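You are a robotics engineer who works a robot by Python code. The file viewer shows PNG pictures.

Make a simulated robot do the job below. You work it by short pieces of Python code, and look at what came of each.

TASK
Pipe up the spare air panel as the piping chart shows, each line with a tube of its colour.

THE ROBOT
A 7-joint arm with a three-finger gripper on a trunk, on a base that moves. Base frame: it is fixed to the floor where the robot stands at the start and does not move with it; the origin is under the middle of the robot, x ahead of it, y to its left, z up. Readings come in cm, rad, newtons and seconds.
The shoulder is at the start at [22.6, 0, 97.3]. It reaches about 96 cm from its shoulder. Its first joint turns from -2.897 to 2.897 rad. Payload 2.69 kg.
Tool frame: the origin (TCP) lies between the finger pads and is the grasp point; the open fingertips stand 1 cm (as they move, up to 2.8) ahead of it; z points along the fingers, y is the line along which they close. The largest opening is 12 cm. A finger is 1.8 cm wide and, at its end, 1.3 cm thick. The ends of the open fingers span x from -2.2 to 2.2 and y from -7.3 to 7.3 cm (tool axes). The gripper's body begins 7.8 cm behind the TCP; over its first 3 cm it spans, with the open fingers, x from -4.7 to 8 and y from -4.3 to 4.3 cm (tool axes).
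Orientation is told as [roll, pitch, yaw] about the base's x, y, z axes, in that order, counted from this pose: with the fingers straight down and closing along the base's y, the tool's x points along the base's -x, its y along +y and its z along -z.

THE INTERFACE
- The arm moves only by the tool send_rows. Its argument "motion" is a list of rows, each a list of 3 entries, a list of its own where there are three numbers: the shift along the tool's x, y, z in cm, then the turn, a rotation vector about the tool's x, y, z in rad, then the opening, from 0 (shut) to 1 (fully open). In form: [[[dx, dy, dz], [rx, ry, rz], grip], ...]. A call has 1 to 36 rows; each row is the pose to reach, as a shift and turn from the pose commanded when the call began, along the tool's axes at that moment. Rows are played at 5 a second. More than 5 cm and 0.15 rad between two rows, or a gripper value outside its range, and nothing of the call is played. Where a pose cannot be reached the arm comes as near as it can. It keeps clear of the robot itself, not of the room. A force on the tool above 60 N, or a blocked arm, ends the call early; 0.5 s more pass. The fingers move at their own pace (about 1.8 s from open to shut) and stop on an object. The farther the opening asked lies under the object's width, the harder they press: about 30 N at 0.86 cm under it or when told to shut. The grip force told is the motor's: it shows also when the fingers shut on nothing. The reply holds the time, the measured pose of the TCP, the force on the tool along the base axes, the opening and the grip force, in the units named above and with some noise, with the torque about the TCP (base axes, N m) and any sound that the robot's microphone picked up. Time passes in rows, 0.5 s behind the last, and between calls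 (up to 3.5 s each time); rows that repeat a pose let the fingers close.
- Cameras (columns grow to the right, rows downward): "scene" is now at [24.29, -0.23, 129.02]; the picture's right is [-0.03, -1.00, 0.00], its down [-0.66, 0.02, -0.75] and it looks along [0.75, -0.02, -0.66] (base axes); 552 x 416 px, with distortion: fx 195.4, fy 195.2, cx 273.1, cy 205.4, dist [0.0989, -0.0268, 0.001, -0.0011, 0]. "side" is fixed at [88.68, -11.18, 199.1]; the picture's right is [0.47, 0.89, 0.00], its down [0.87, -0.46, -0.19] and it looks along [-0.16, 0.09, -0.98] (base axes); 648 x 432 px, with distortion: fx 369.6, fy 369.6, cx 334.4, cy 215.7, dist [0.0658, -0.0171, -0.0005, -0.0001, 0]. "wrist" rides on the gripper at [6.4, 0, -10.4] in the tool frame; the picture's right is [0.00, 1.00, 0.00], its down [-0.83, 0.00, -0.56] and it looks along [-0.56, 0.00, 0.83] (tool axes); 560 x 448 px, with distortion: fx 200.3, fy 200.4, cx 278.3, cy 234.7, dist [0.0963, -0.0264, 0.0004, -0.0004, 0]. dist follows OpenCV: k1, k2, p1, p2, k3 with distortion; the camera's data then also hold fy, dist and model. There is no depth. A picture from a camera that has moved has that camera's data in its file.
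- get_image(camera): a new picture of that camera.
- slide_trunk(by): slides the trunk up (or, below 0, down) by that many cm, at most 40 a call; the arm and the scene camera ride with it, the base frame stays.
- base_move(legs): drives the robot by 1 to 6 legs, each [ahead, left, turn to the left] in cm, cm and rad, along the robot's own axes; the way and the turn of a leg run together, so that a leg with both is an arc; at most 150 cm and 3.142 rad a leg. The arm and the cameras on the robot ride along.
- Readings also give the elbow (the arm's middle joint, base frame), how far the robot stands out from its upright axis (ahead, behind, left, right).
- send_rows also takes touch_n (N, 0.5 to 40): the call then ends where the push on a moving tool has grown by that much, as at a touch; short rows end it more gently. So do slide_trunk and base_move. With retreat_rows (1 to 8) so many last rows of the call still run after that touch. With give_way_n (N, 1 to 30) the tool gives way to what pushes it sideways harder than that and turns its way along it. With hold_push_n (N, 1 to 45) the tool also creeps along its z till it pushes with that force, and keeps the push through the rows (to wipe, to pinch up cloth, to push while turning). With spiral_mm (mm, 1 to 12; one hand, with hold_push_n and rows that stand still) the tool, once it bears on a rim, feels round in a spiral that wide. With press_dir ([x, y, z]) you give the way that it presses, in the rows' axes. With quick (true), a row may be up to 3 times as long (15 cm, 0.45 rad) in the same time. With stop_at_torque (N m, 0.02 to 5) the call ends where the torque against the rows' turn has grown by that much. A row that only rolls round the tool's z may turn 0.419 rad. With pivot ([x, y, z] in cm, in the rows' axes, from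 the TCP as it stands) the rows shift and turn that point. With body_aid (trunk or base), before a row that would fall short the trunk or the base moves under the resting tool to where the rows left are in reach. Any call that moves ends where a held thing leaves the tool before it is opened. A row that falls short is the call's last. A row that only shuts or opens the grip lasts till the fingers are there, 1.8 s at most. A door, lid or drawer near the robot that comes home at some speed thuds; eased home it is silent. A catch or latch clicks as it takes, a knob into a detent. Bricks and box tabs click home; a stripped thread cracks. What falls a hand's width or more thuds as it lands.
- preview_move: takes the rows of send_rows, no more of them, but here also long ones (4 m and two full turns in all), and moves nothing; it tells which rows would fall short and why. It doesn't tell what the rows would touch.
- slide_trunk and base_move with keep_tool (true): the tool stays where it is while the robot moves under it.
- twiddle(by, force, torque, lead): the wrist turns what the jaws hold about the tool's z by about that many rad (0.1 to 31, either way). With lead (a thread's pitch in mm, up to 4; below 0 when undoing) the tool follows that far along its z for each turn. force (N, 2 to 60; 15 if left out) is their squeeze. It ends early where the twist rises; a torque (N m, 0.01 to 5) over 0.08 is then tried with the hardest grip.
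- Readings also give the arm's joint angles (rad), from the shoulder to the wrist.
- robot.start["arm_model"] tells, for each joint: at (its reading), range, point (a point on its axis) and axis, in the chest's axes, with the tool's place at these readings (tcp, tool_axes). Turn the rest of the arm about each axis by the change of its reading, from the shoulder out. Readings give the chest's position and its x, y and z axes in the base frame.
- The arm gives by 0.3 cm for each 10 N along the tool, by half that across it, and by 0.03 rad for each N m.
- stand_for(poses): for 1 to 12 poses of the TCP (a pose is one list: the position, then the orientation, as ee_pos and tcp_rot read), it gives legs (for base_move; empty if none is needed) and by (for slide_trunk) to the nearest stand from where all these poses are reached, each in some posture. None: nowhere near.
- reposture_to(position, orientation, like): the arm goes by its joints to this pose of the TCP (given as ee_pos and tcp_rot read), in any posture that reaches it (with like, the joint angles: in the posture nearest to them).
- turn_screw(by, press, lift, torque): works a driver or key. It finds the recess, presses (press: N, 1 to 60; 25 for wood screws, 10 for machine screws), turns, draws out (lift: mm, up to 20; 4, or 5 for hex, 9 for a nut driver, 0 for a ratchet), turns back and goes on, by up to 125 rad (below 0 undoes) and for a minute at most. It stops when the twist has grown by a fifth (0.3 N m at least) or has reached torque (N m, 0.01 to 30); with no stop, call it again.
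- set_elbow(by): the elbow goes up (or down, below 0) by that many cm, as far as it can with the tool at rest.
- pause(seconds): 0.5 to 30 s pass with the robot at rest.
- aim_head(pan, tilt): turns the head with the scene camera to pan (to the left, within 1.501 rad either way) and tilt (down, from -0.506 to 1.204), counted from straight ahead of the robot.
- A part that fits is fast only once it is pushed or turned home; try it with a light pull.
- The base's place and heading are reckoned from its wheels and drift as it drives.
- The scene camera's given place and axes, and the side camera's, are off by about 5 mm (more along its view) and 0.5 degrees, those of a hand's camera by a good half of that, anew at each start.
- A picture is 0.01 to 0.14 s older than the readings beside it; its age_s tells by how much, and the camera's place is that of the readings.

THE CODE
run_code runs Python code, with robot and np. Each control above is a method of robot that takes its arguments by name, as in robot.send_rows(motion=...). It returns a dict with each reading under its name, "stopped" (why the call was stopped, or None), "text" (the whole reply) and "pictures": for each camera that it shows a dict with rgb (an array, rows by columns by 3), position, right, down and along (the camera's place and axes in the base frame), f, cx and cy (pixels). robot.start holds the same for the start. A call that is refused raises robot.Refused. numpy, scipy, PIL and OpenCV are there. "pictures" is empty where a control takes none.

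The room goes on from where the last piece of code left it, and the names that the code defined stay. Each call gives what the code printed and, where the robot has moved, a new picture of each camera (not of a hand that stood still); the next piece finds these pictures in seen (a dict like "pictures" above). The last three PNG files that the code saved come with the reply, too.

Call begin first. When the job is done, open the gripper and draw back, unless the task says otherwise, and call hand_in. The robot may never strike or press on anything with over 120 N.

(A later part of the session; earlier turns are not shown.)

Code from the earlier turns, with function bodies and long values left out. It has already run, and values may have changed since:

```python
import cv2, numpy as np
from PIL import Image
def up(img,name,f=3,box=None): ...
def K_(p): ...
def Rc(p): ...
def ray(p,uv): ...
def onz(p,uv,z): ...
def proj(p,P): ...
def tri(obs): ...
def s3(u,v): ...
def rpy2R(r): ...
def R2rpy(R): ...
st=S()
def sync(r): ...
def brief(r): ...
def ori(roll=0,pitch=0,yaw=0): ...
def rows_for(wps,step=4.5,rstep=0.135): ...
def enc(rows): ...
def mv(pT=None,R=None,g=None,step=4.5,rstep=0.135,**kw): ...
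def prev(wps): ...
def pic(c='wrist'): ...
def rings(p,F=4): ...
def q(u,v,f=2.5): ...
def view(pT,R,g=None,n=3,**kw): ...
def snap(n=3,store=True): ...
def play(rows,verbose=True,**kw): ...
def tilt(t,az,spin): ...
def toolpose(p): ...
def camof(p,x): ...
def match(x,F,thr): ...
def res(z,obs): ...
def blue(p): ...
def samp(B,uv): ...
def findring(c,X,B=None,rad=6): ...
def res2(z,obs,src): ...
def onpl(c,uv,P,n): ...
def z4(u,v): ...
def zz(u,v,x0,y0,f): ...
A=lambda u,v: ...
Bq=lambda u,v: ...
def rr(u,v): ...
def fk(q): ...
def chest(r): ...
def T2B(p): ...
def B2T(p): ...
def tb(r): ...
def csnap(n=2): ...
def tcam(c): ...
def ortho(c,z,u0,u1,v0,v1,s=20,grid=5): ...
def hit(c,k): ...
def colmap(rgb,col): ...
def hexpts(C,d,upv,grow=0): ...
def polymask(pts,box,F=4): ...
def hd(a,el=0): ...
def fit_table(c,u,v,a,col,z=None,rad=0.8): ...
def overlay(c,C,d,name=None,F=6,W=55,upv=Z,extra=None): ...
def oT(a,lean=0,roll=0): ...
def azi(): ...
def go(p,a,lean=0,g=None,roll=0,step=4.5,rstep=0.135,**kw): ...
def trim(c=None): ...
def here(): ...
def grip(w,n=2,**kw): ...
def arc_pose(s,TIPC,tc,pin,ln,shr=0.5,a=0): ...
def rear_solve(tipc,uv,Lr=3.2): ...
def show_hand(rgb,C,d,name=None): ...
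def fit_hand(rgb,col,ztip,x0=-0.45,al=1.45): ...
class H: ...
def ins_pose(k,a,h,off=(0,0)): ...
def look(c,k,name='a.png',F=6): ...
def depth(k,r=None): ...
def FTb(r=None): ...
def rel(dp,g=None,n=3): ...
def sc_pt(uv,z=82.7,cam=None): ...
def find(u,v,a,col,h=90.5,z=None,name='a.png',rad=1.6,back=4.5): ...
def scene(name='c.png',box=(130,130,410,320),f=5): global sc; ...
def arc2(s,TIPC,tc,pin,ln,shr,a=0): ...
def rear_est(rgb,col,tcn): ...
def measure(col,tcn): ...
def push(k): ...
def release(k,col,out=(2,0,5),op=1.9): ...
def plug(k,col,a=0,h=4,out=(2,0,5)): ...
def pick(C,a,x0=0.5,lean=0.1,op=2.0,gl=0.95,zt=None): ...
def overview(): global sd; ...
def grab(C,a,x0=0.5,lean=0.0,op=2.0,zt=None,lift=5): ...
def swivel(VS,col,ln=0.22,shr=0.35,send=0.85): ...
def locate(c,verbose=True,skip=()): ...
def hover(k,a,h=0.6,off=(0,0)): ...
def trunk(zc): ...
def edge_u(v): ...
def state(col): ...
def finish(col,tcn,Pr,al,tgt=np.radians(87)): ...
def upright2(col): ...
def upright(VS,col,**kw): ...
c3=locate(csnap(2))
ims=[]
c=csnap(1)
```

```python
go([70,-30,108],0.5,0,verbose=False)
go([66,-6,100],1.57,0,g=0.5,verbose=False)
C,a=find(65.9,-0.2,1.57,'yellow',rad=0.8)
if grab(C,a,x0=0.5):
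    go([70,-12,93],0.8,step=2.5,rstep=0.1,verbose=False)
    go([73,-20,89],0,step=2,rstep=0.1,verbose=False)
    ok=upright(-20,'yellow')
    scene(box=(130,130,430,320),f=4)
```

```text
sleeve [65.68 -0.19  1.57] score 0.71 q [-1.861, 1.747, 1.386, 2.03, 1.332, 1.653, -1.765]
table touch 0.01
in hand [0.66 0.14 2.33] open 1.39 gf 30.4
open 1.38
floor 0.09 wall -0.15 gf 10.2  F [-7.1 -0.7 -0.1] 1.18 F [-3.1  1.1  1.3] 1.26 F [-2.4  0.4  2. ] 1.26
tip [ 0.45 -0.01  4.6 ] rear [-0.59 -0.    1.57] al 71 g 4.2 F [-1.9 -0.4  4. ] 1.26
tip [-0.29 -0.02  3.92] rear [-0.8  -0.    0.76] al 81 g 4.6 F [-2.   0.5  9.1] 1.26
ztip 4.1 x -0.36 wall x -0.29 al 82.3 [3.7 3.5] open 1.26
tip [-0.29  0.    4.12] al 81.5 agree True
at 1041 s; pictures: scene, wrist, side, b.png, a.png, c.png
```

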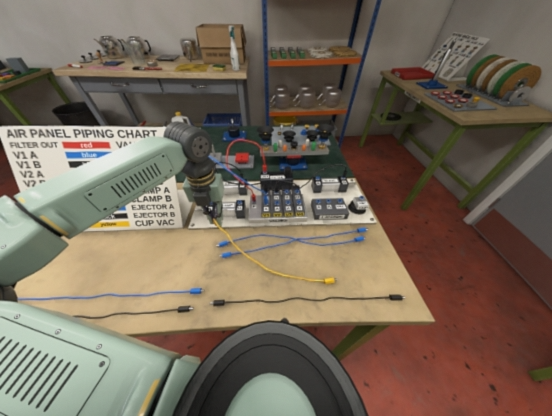

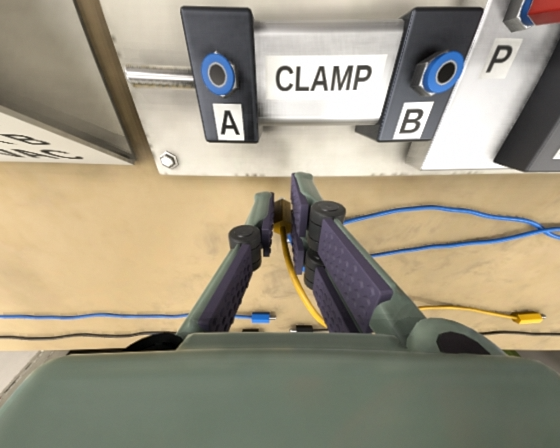

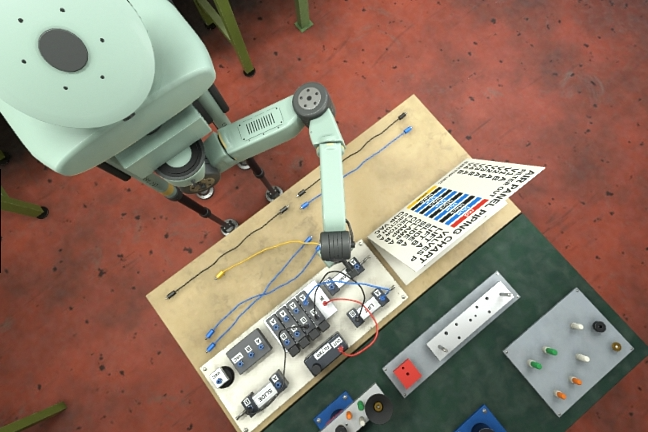

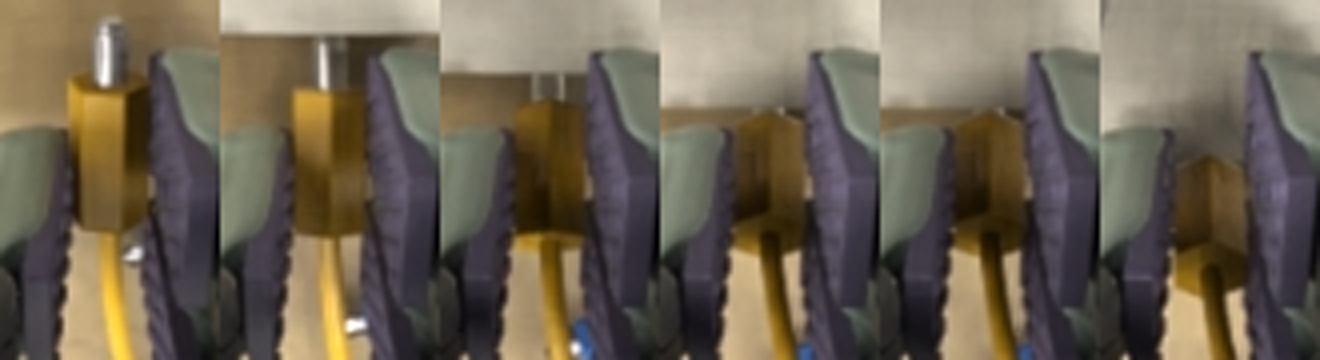

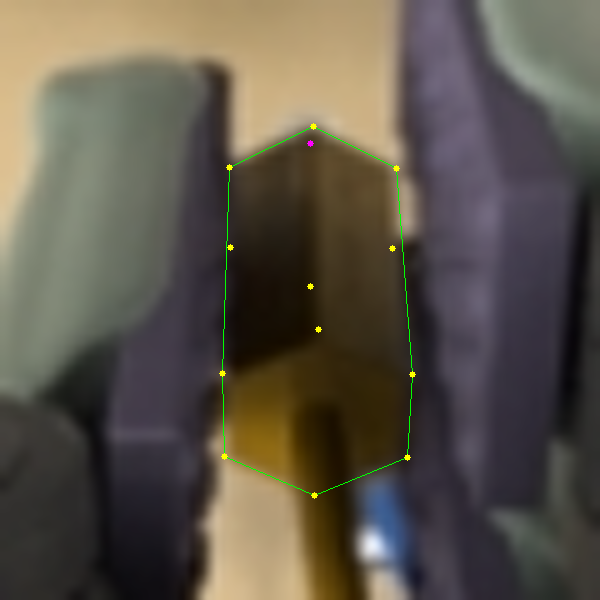

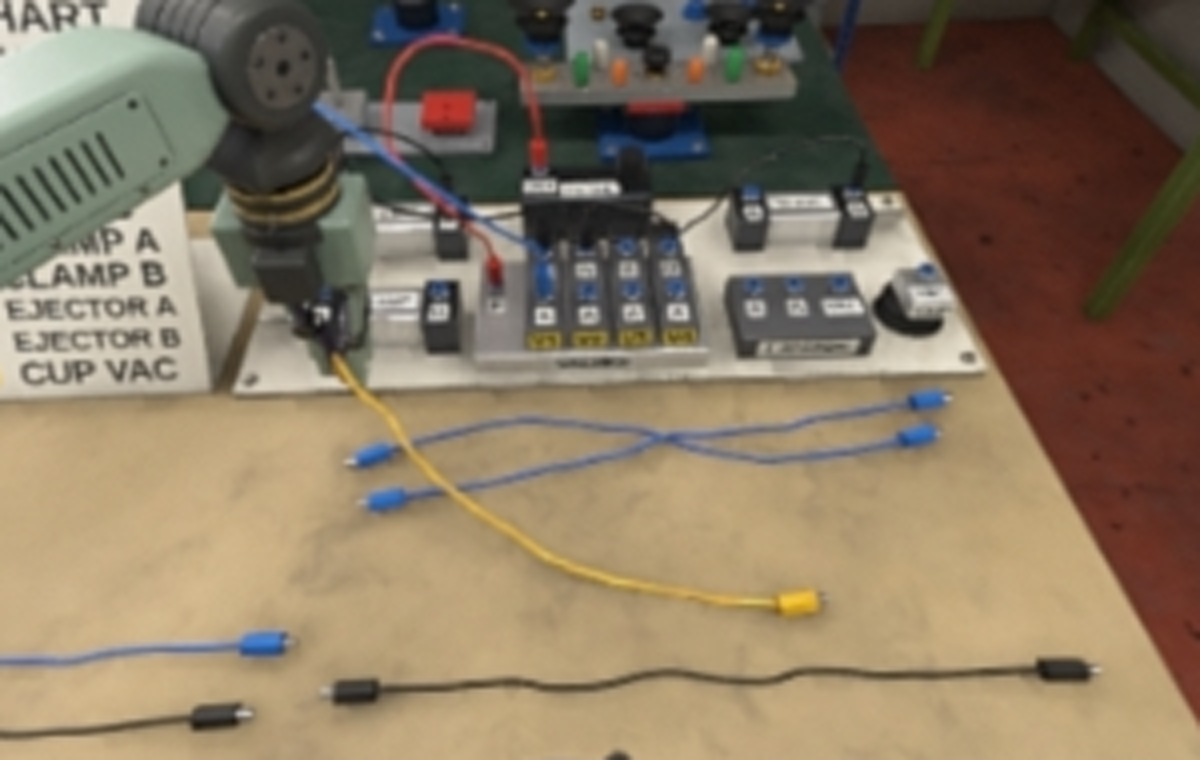

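```python
go([72,-24,99],0,step=2.5,verbose=False)
go([74,-40,107],0,step=2.5,verbose=False)
go([83,-59,103],0,step=2.5,verbose=False)
plug('EV','yellow',0,3,out=(1,0,7))
scene(box=(200,130,450,330),f=4)
```

```text
t 1052.2 pos [ 86.05 -60.01  94.14] rpy [-0.005 -0.144  3.141] F [ 0.1 -0.1  0.1] op 1.26 gf 29.7 elb [ 70. -30. 114.] 
rings ['CUP', 'EV', 'EB', 'EA', 'V4A'] corr [ 0.06 -0.06 -0.03] res 0.2
rings ['CUP', 'EB', 'EA'] corr [-0.01  0.04 -0.01] res 0.2
tip-ring [ 0.01 -0.05  0.77]
first touch [-0.13  0.05 -0.31] [-0.6 -0.6 -0.3] True
   [-0.1 -0.3  2.3] [-0.13  0.05 -0.31]  
   [-0.2  0.3  5.2] [-0.06 -0.12 -0.25]  
   [ 2.  -0.4  7.9] [-0.19  0.01 -0.39]  
   [0.9 0.5 9.5] [-0.19  0.01 -0.43]  
   [ 0.2  0.2 11.1] [-0.09 -0.03 -0.47]  
   [ 0.6 -1.5  8.8] [-0.01 -0.09 -0.89] ['heard: snap'] 
   [ 0.4  0.  10.3] [-0.1   0.02 -0.96]  
   [-1.1  0.6 13.5] [-0.11  0.02 -0.96]  
   [ 0.8 -1.2 16. ] [-0.1   0.03 -0.96]  
   [ 0.7  0.2 20.3] [-0.1   0.02 -0.96]  
pull [-0.7 -0.3 -5.4] [-0.09  0.02 -0.97] []
t 1078.2 pos [ 87.1  -60.35  99.95] rpy [-1.000e-03 -1.510e-01  3.138e+00] F [-0.2  1.5  0.3] op 1.92 gf 0.1 elb [ 70. -31. 116.]
at 1078 s; pictures: scene, wrist, side, a.png, c.png
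```

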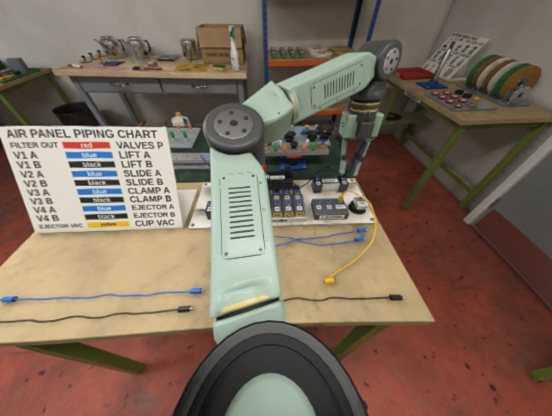

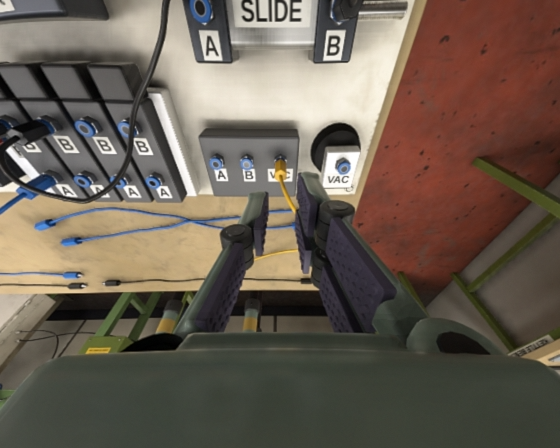

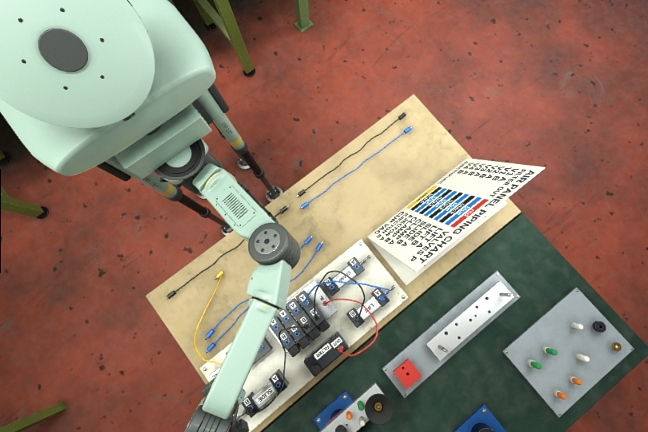

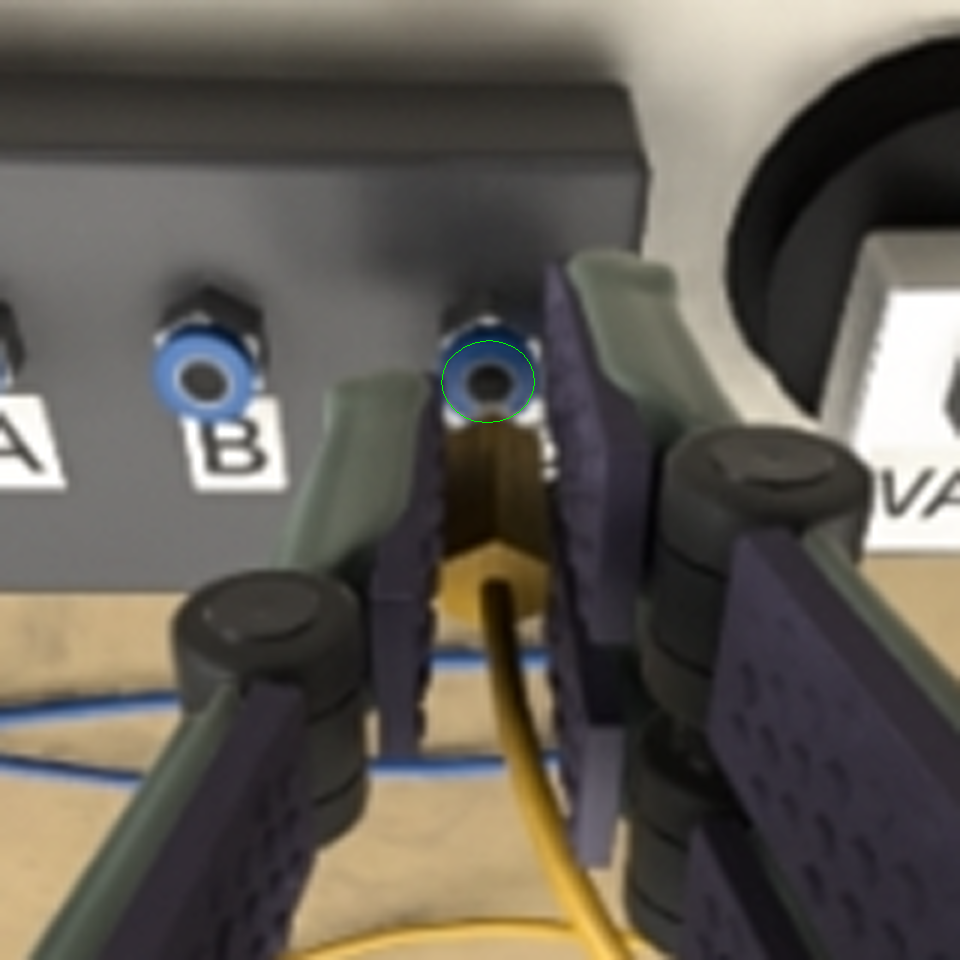

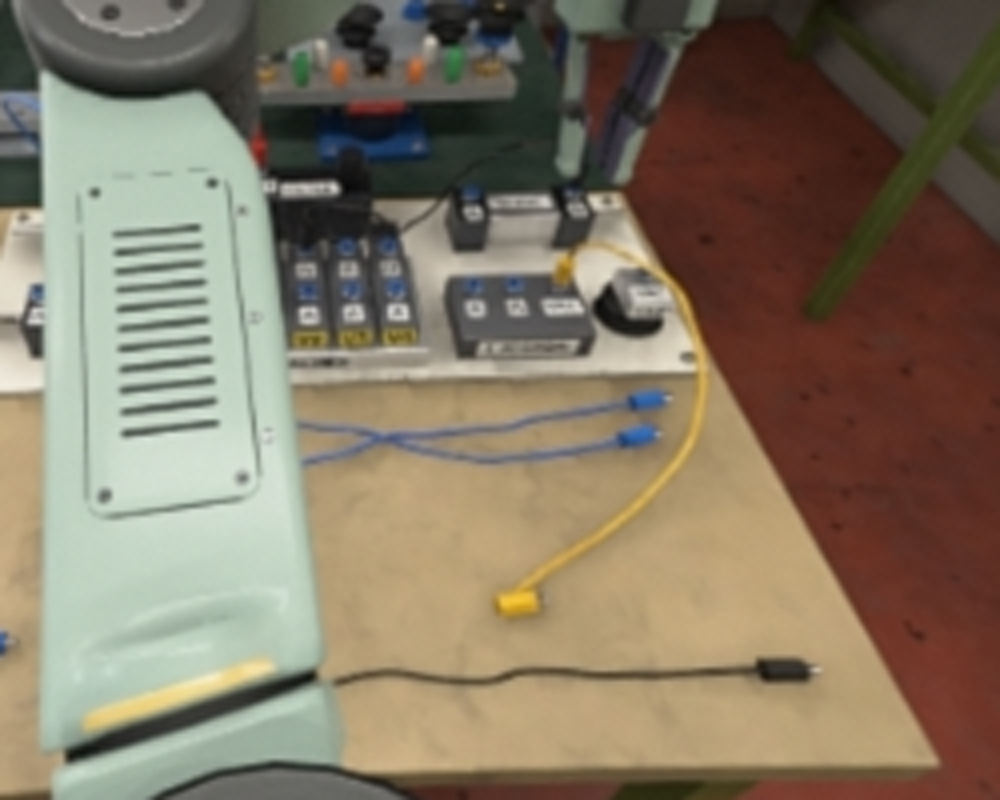

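```python
T_=sc_pt(zz(518,602,200,130,4)); print(T_)
go([76,-52,104],-0.8,g=0.5,verbose=False)
go([63,-50,98],-1.57,verbose=False)
C,a=find(T_[0],T_[1],-1.55,'yellow',back=2.5)
ortho(H.c,82.5,52,72,-64,-44,40,2).save('b.png')
```

```text
[ 60.27090995 -51.92171148  82.7       ]
sleeve [ 60.18 -51.35  -1.38] score 0.58 q [-0.784, 1.758, 1.22, 2.513, 1.18, 1.618, -0.218]
at 1084 s; pictures: scene, wrist, side, a.png, b.png
```

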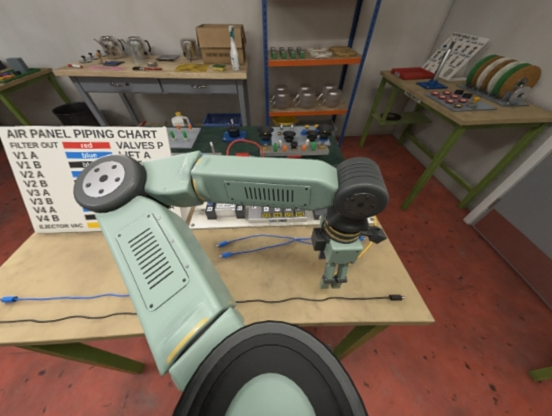

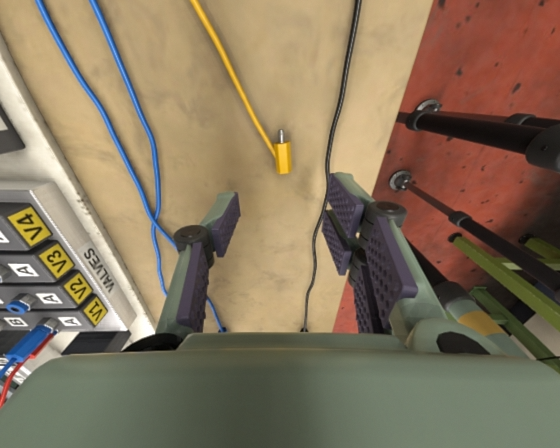

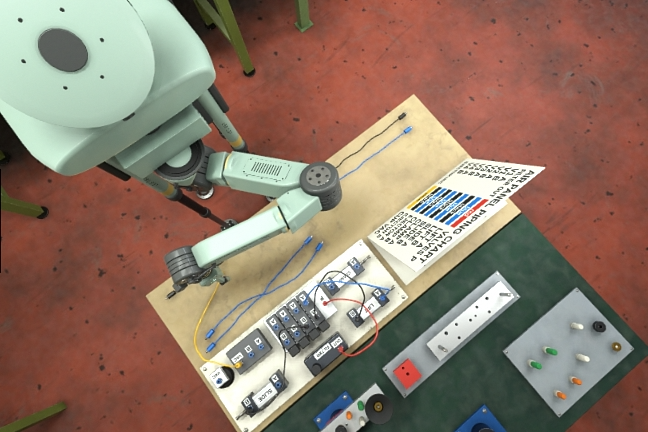

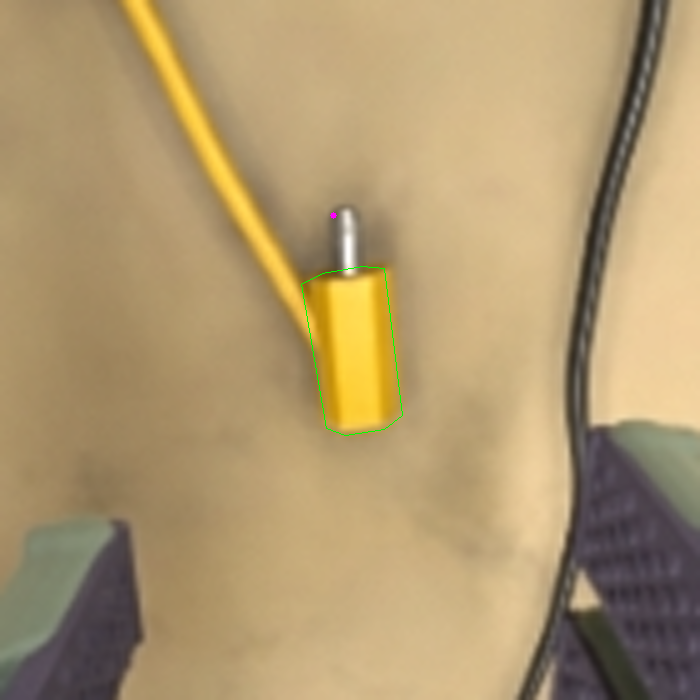

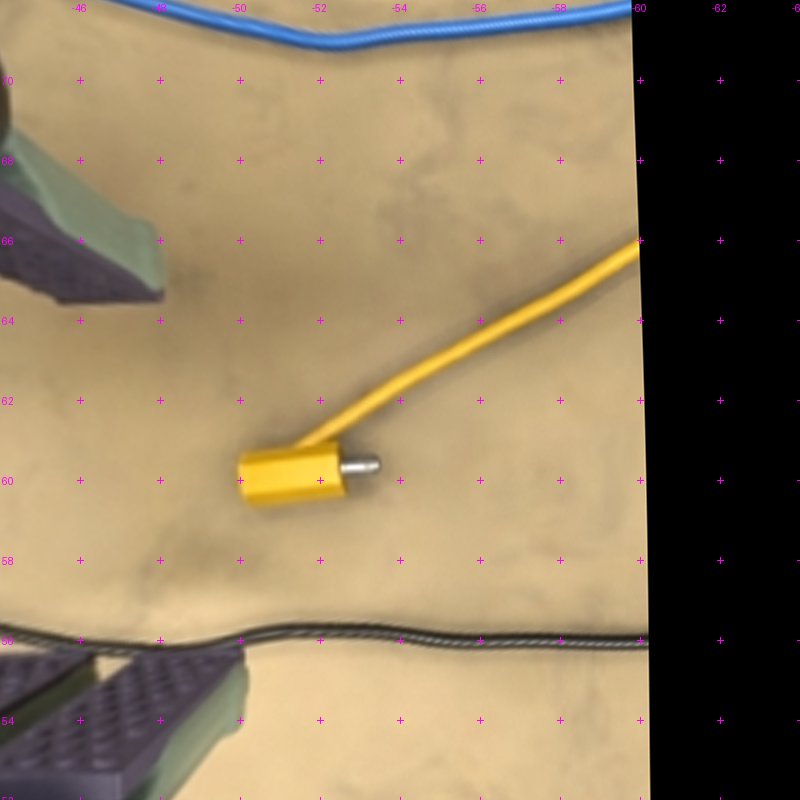

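```python
C=np.array([60.17,-51.28,82.7]); a=-1.46
if grab(C,a,x0=0.5,lift=2.5):
    ims=[H.ref0[120:330,190:370]]
    for a_ in(-2.4,-3.3,-4.0):
        go([61.5,-50,87.3],a_,0,step=1,rstep=0.1,verbose=False); ims.append(pic()['rgb'][120:330,190:370])
    tb(st.r); print(st.r['joint angles'])
    up(np.hstack(ims),'a.png',2.2); scene(box=(230,150,450,330),f=4)
```

```text
table touch 0.09
in hand [0.58 0.04 2.12] open 1.4 gf 29.7
open 1.4
t 1100.1 pos [ 61.6  -49.93  87.19] rpy [ 0.001 -0.003 -0.857] F [ 0.  -0.5  0.7] op 1.4 gf 30.1 elb [ 66. -14. 105.] 
[-0.737, 1.597, 1.292, 2.505, 1.333, 1.714, 2.213]
at 1100 s; pictures: scene, wrist, side, b.png, a.png, c.png
```

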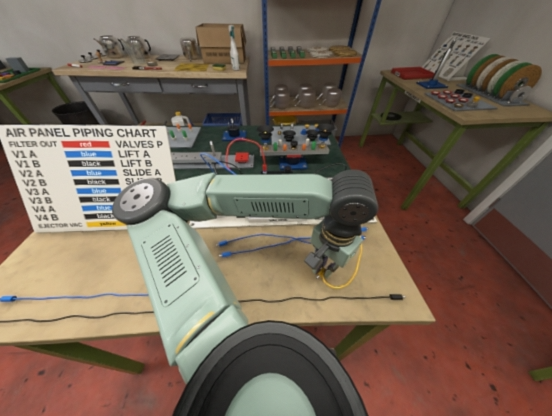

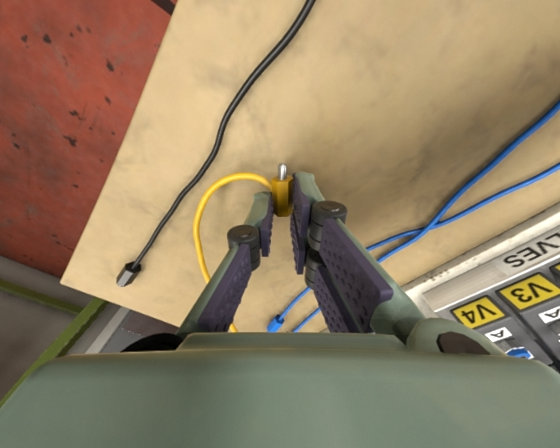

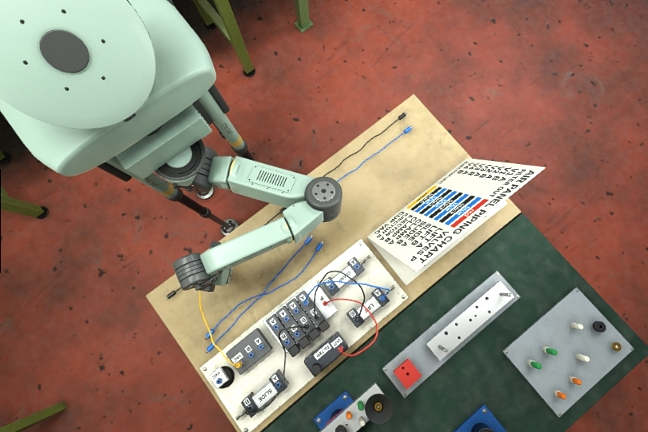

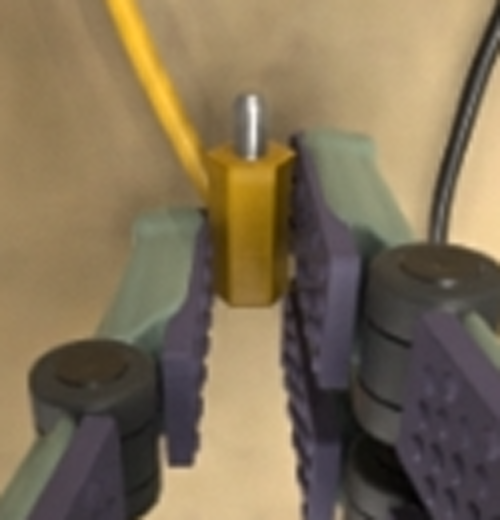

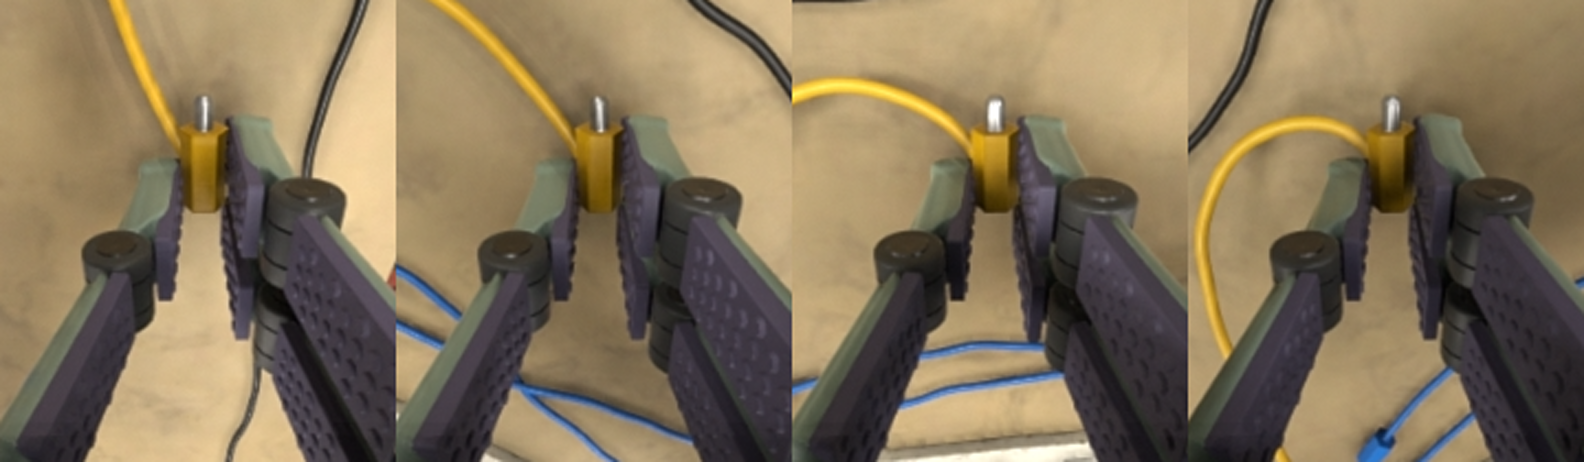

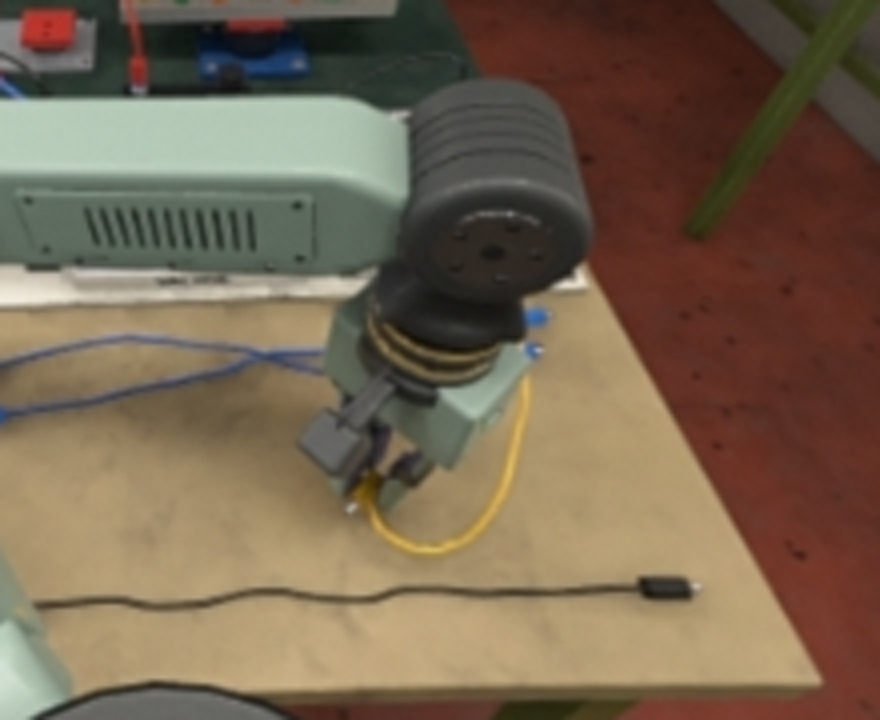

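```python
print(here())
pic()
```

```text
[ 61.5 -50.   87.3]
at 1100 s; pictures: none, as the robot has not moved
```

```python
overview()
c=csnap(1); up(c['rgb'],'b.png',2,(0,0,560,448))
print(st.r['text'])
```

```text
time: 1100.1
ee_pos: [69.45, -38.02, 87.19]
tcp_rot: [0.001, -0.003, -0.677]
ft_force: [0.1, -0.5, 0.7]
torque: [-0.03, 0.02, 0.04]
opening: 1.4
grasp_force: 30.1
joint angles: [-0.737, 1.597, 1.292, 2.505, 1.333, 1.714, 2.213]
elbow: [66.91, -2.13, 104.86]
joints allow a turn about the tool's z of: [0.698, -5.411]
trunk travel left (down, up): [-60.9, 0.4]
robot x, y, heading: [20.69, -33.53, 0.186]
stands out: [58.4, 30.6, 30.6, 30.6]
chest position: [32.82, -30.89, 102.92]
chest axes: [[0.9833, 0.1821, 0.0], [-0.1821, 0.9833, 0.0], [0.0, 0.0, 1.0]]
head pan, tilt: [-0.031, 0.799]
at 1101 s; pictures: scene, wrist, side, a.png, c.png, b.png
```

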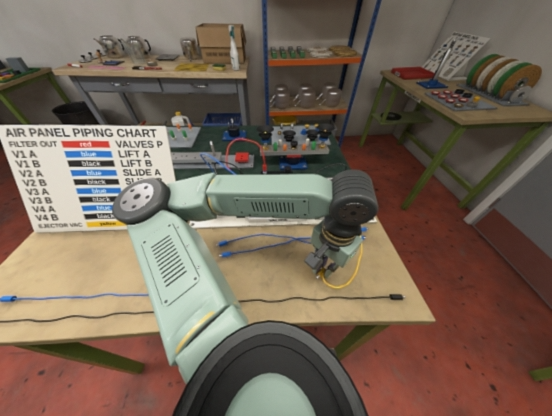

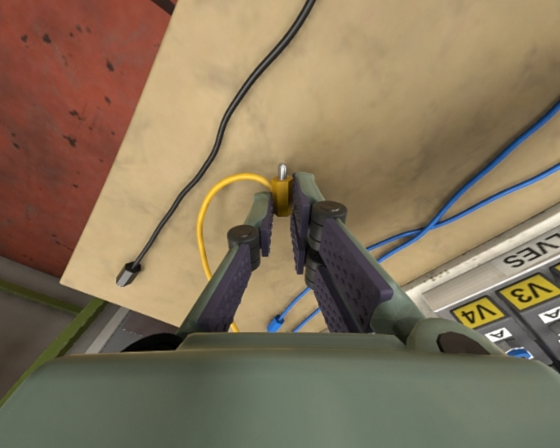

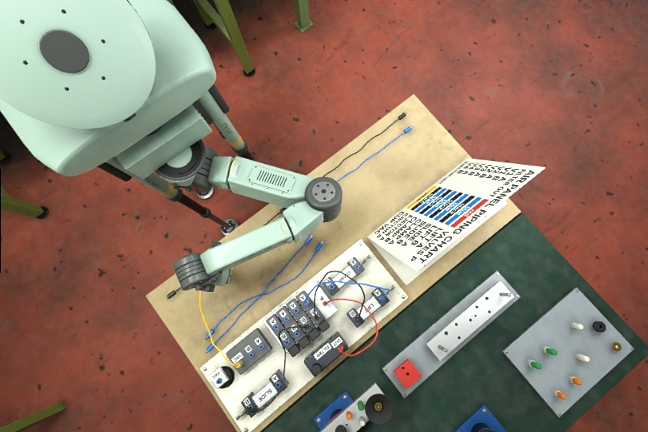

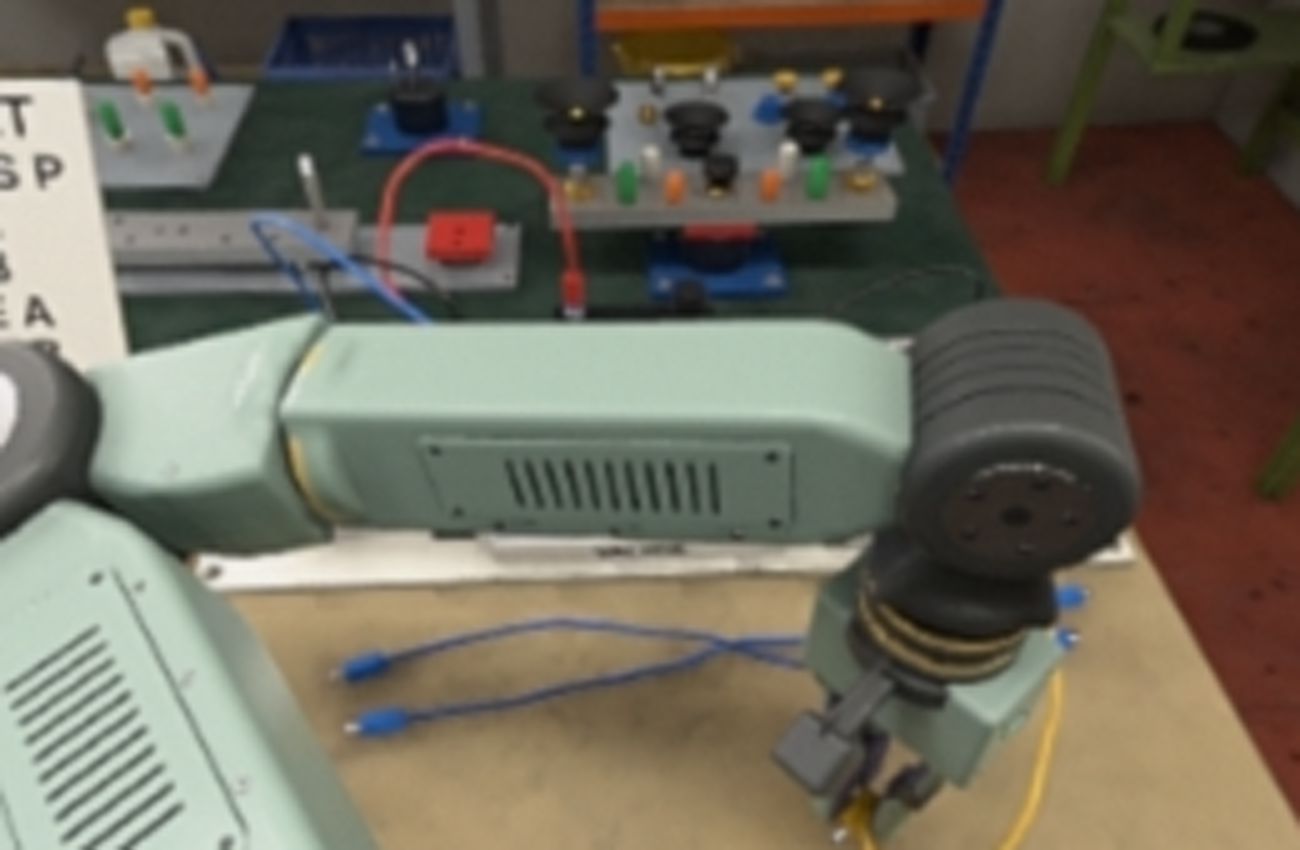

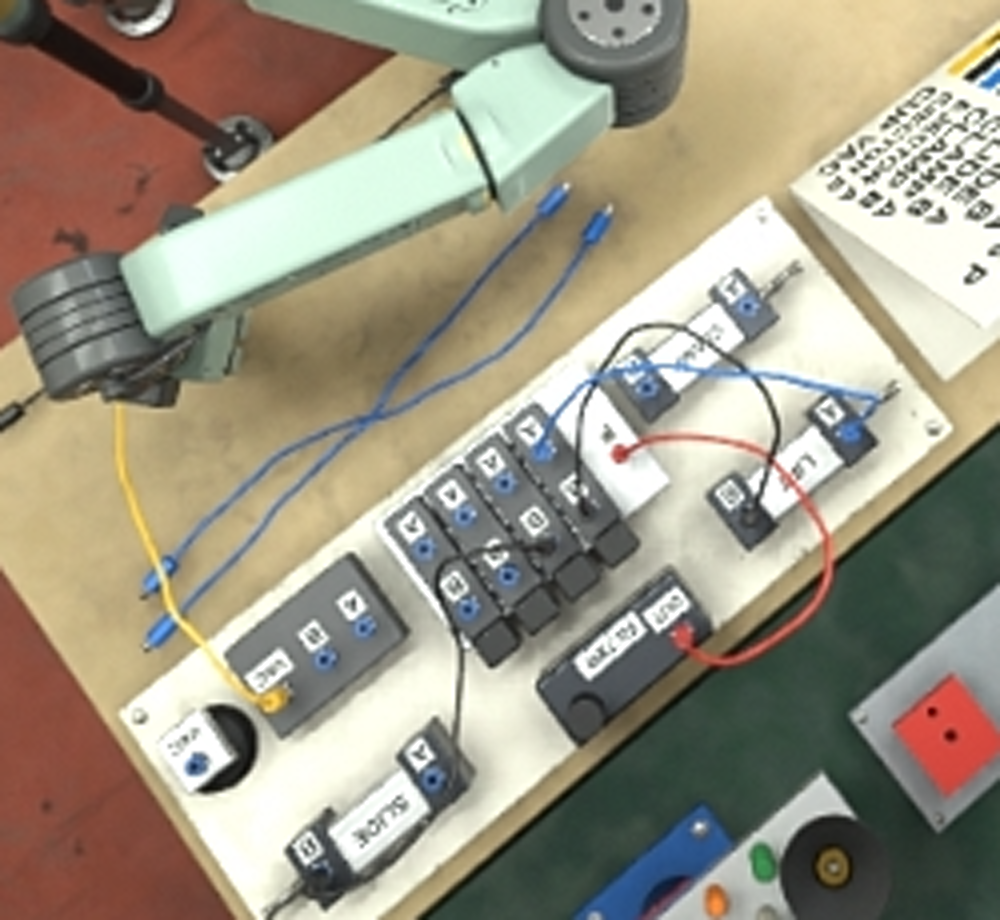

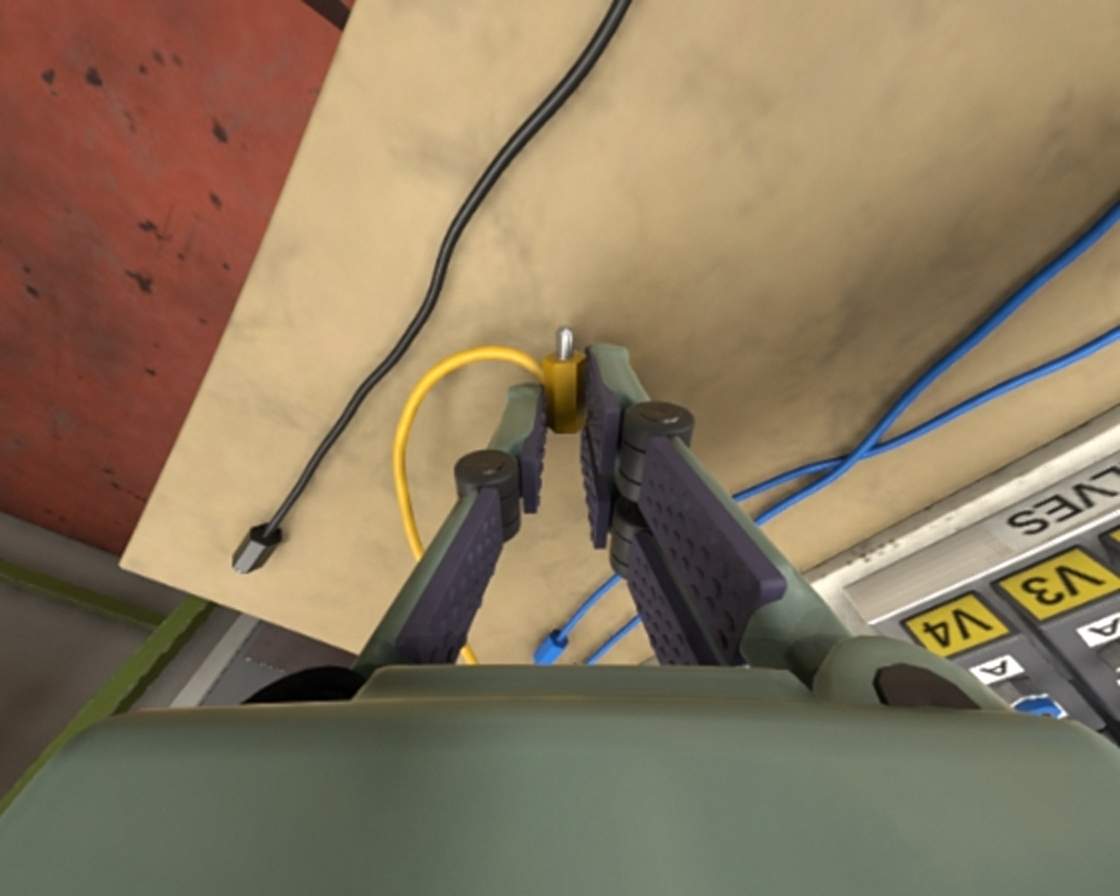

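```python
r=mv(here()+[0,0,-2.0],step=0.8,touch_n=4); 
r=mv(here()+[0,0,-0.6],step=0.2,touch_n=3); print(here(),FTb())
c=csnap(1); up(c['rgb'],'a.png',4,(170,120,370,290))
grip(2.0,3,verbose=False); c=csnap(1); up(c['rgb'],'b.png',4,(170,120,370,290))
```

```text
t 1101.8 pos [ 61.78 -50.04  85.3 ] rpy [ 0.002 -0.004 -0.865] F [-0.6 -0.9  0.7] op 1.4 gf 29.3 elb [ 66. -14. 104.] 
t 1103.0 pos [ 61.72 -50.01  84.8 ] rpy [ 0.002 -0.004 -0.865] F [-0.4 -0.1  0.5] op 1.4 gf 29.8 elb [ 66. -14. 104.] STOP stopped in row 3: the force on the tool changed by as much a
[ 61.71839799 -50.01164554  84.8       ] [-0.42934339 -0.12515691  0.5       ]
at 1105 s; pictures: scene, wrist, side, a.png, b.png
```

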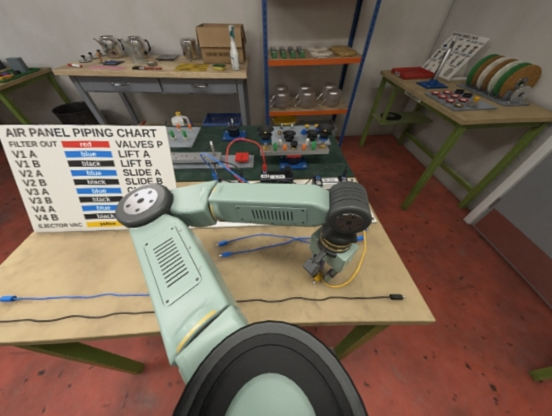

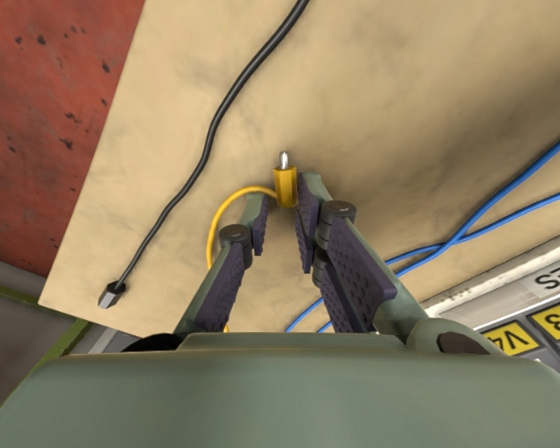

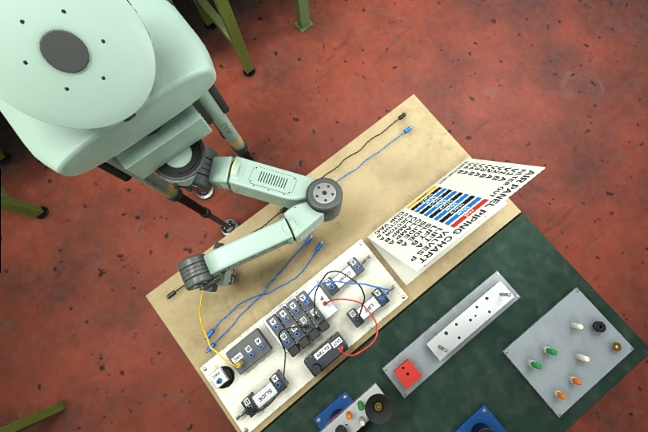

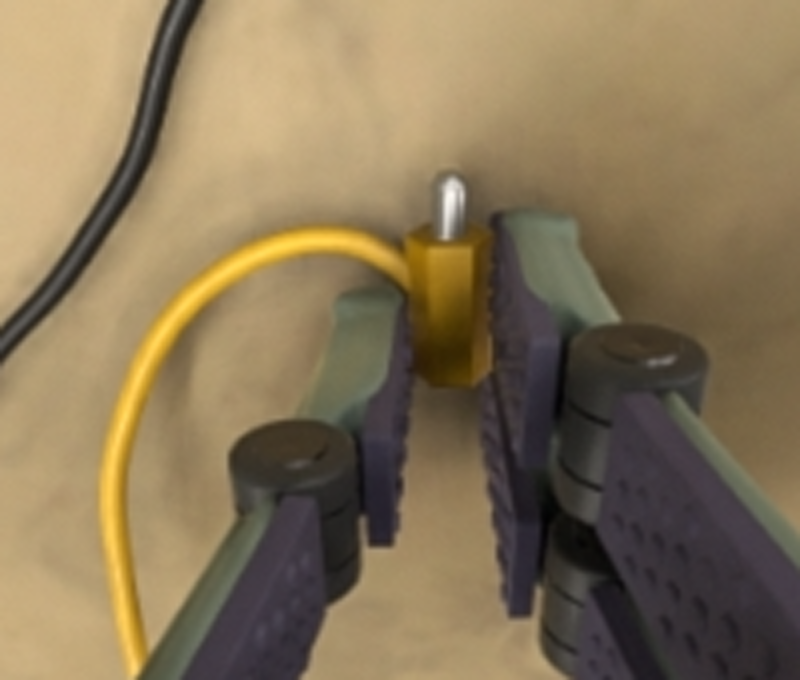

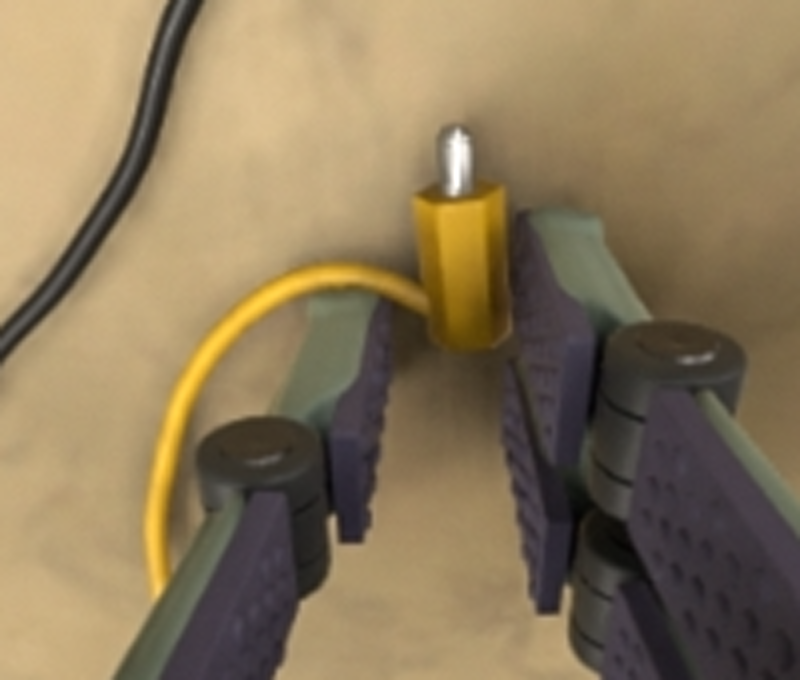

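```python
a=-4.0
mv(here()+[0,0,0.15],verbose=False)
ims=[]
for i in range(3):
    mv(here()-1.3*hd(a),step=0.4,verbose=False); ims.append(pic()['rgb'][90:290,180:350])
mv(here()+[0,0,5],step=1.0,verbose=False); ims.append(pic()['rgb'][90:290,180:350])
up(np.hstack(ims),'b.png',2)
c=csnap(2); ortho(c,82.7,50,76,-70,-40,s=28,grid=2).save('a.png')
```

```text
at 1112 s; pictures: scene, wrist, side, b.png, a.png
```

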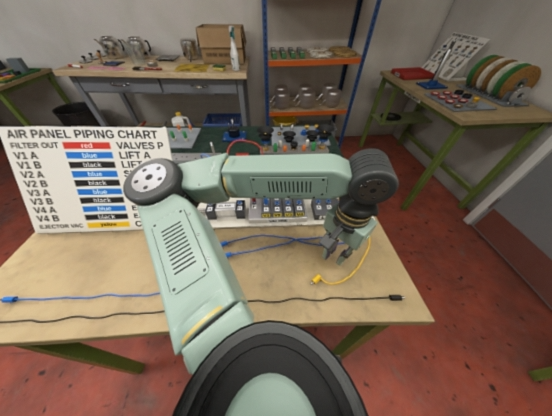

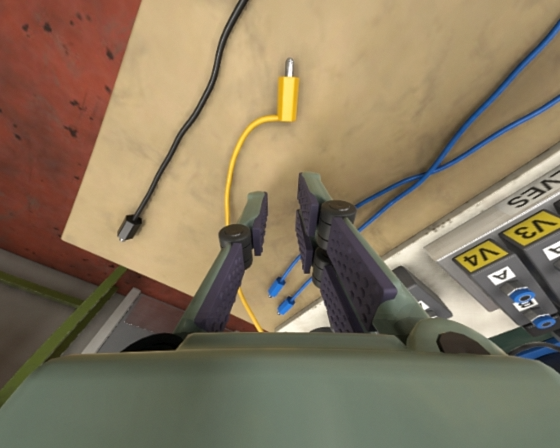

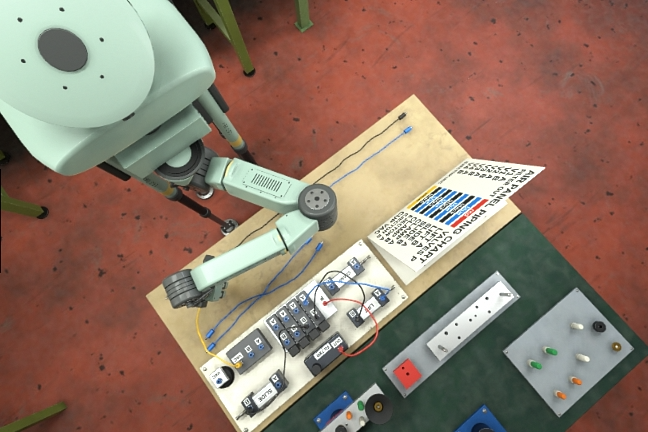

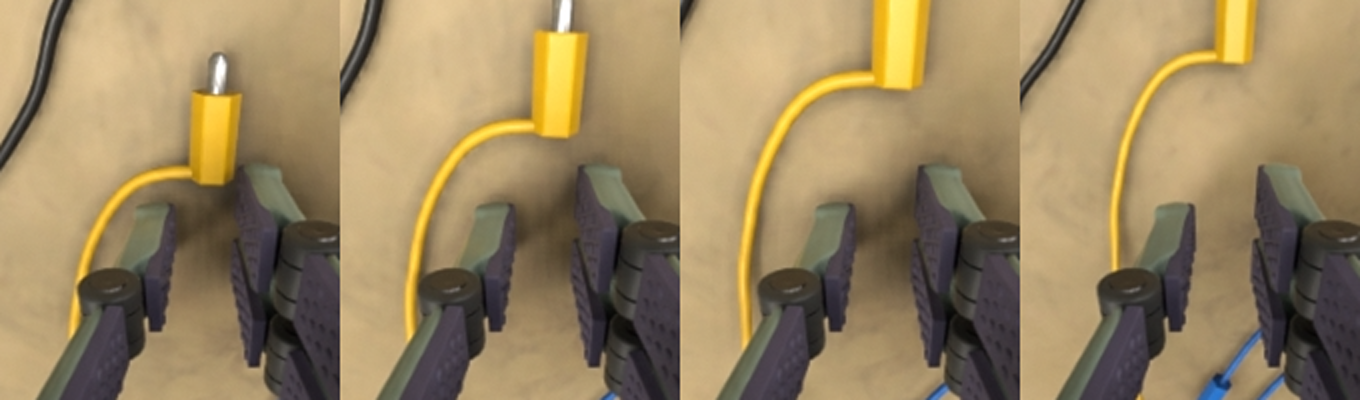

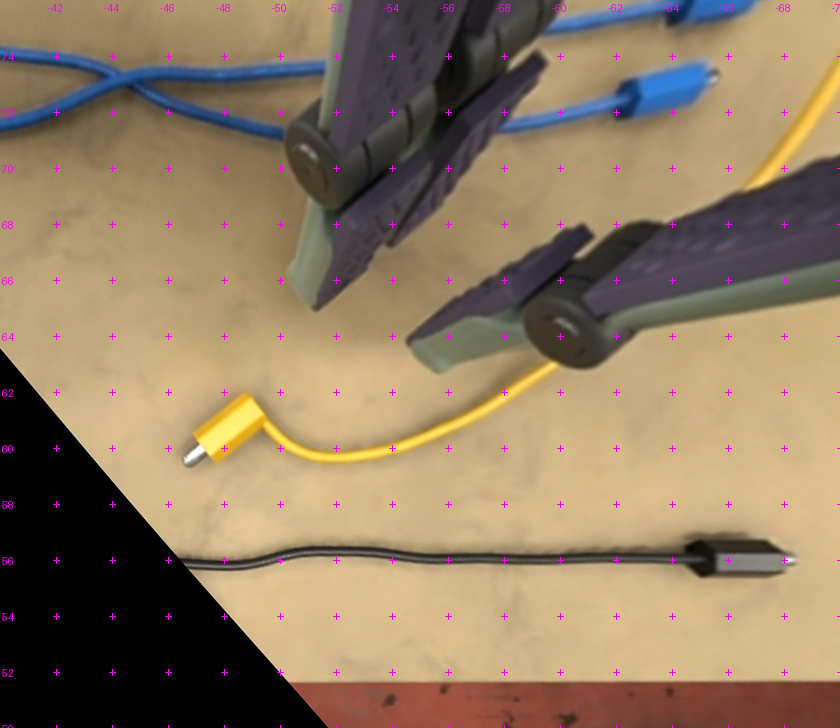

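```python
C,a=find(60.7,-48.2,-4.0,'yellow',rad=0.8,back=3.0)
c=csnap(3); i1=ortho(c,82.7,55,66,-57,-44,s=50,grid=0)
robot.pause(seconds=15)
c=csnap(3); i2=ortho(c,82.7,55,66,-57,-44,s=50,grid=0)
Image.fromarray(np.hstack([i1,i2])).save('b.png'); print(C,a)
```

```text
sleeve [ 60.7  -48.39  -4.09] score 0.38 q [-0.728, 1.682, 1.239, 2.44, 1.239, 1.7, 2.246]
[ 60.70414258 -48.38753412  82.7       ] -4.085102453404117
at 1132 s; pictures: scene, wrist, side, a.png, b.png
```

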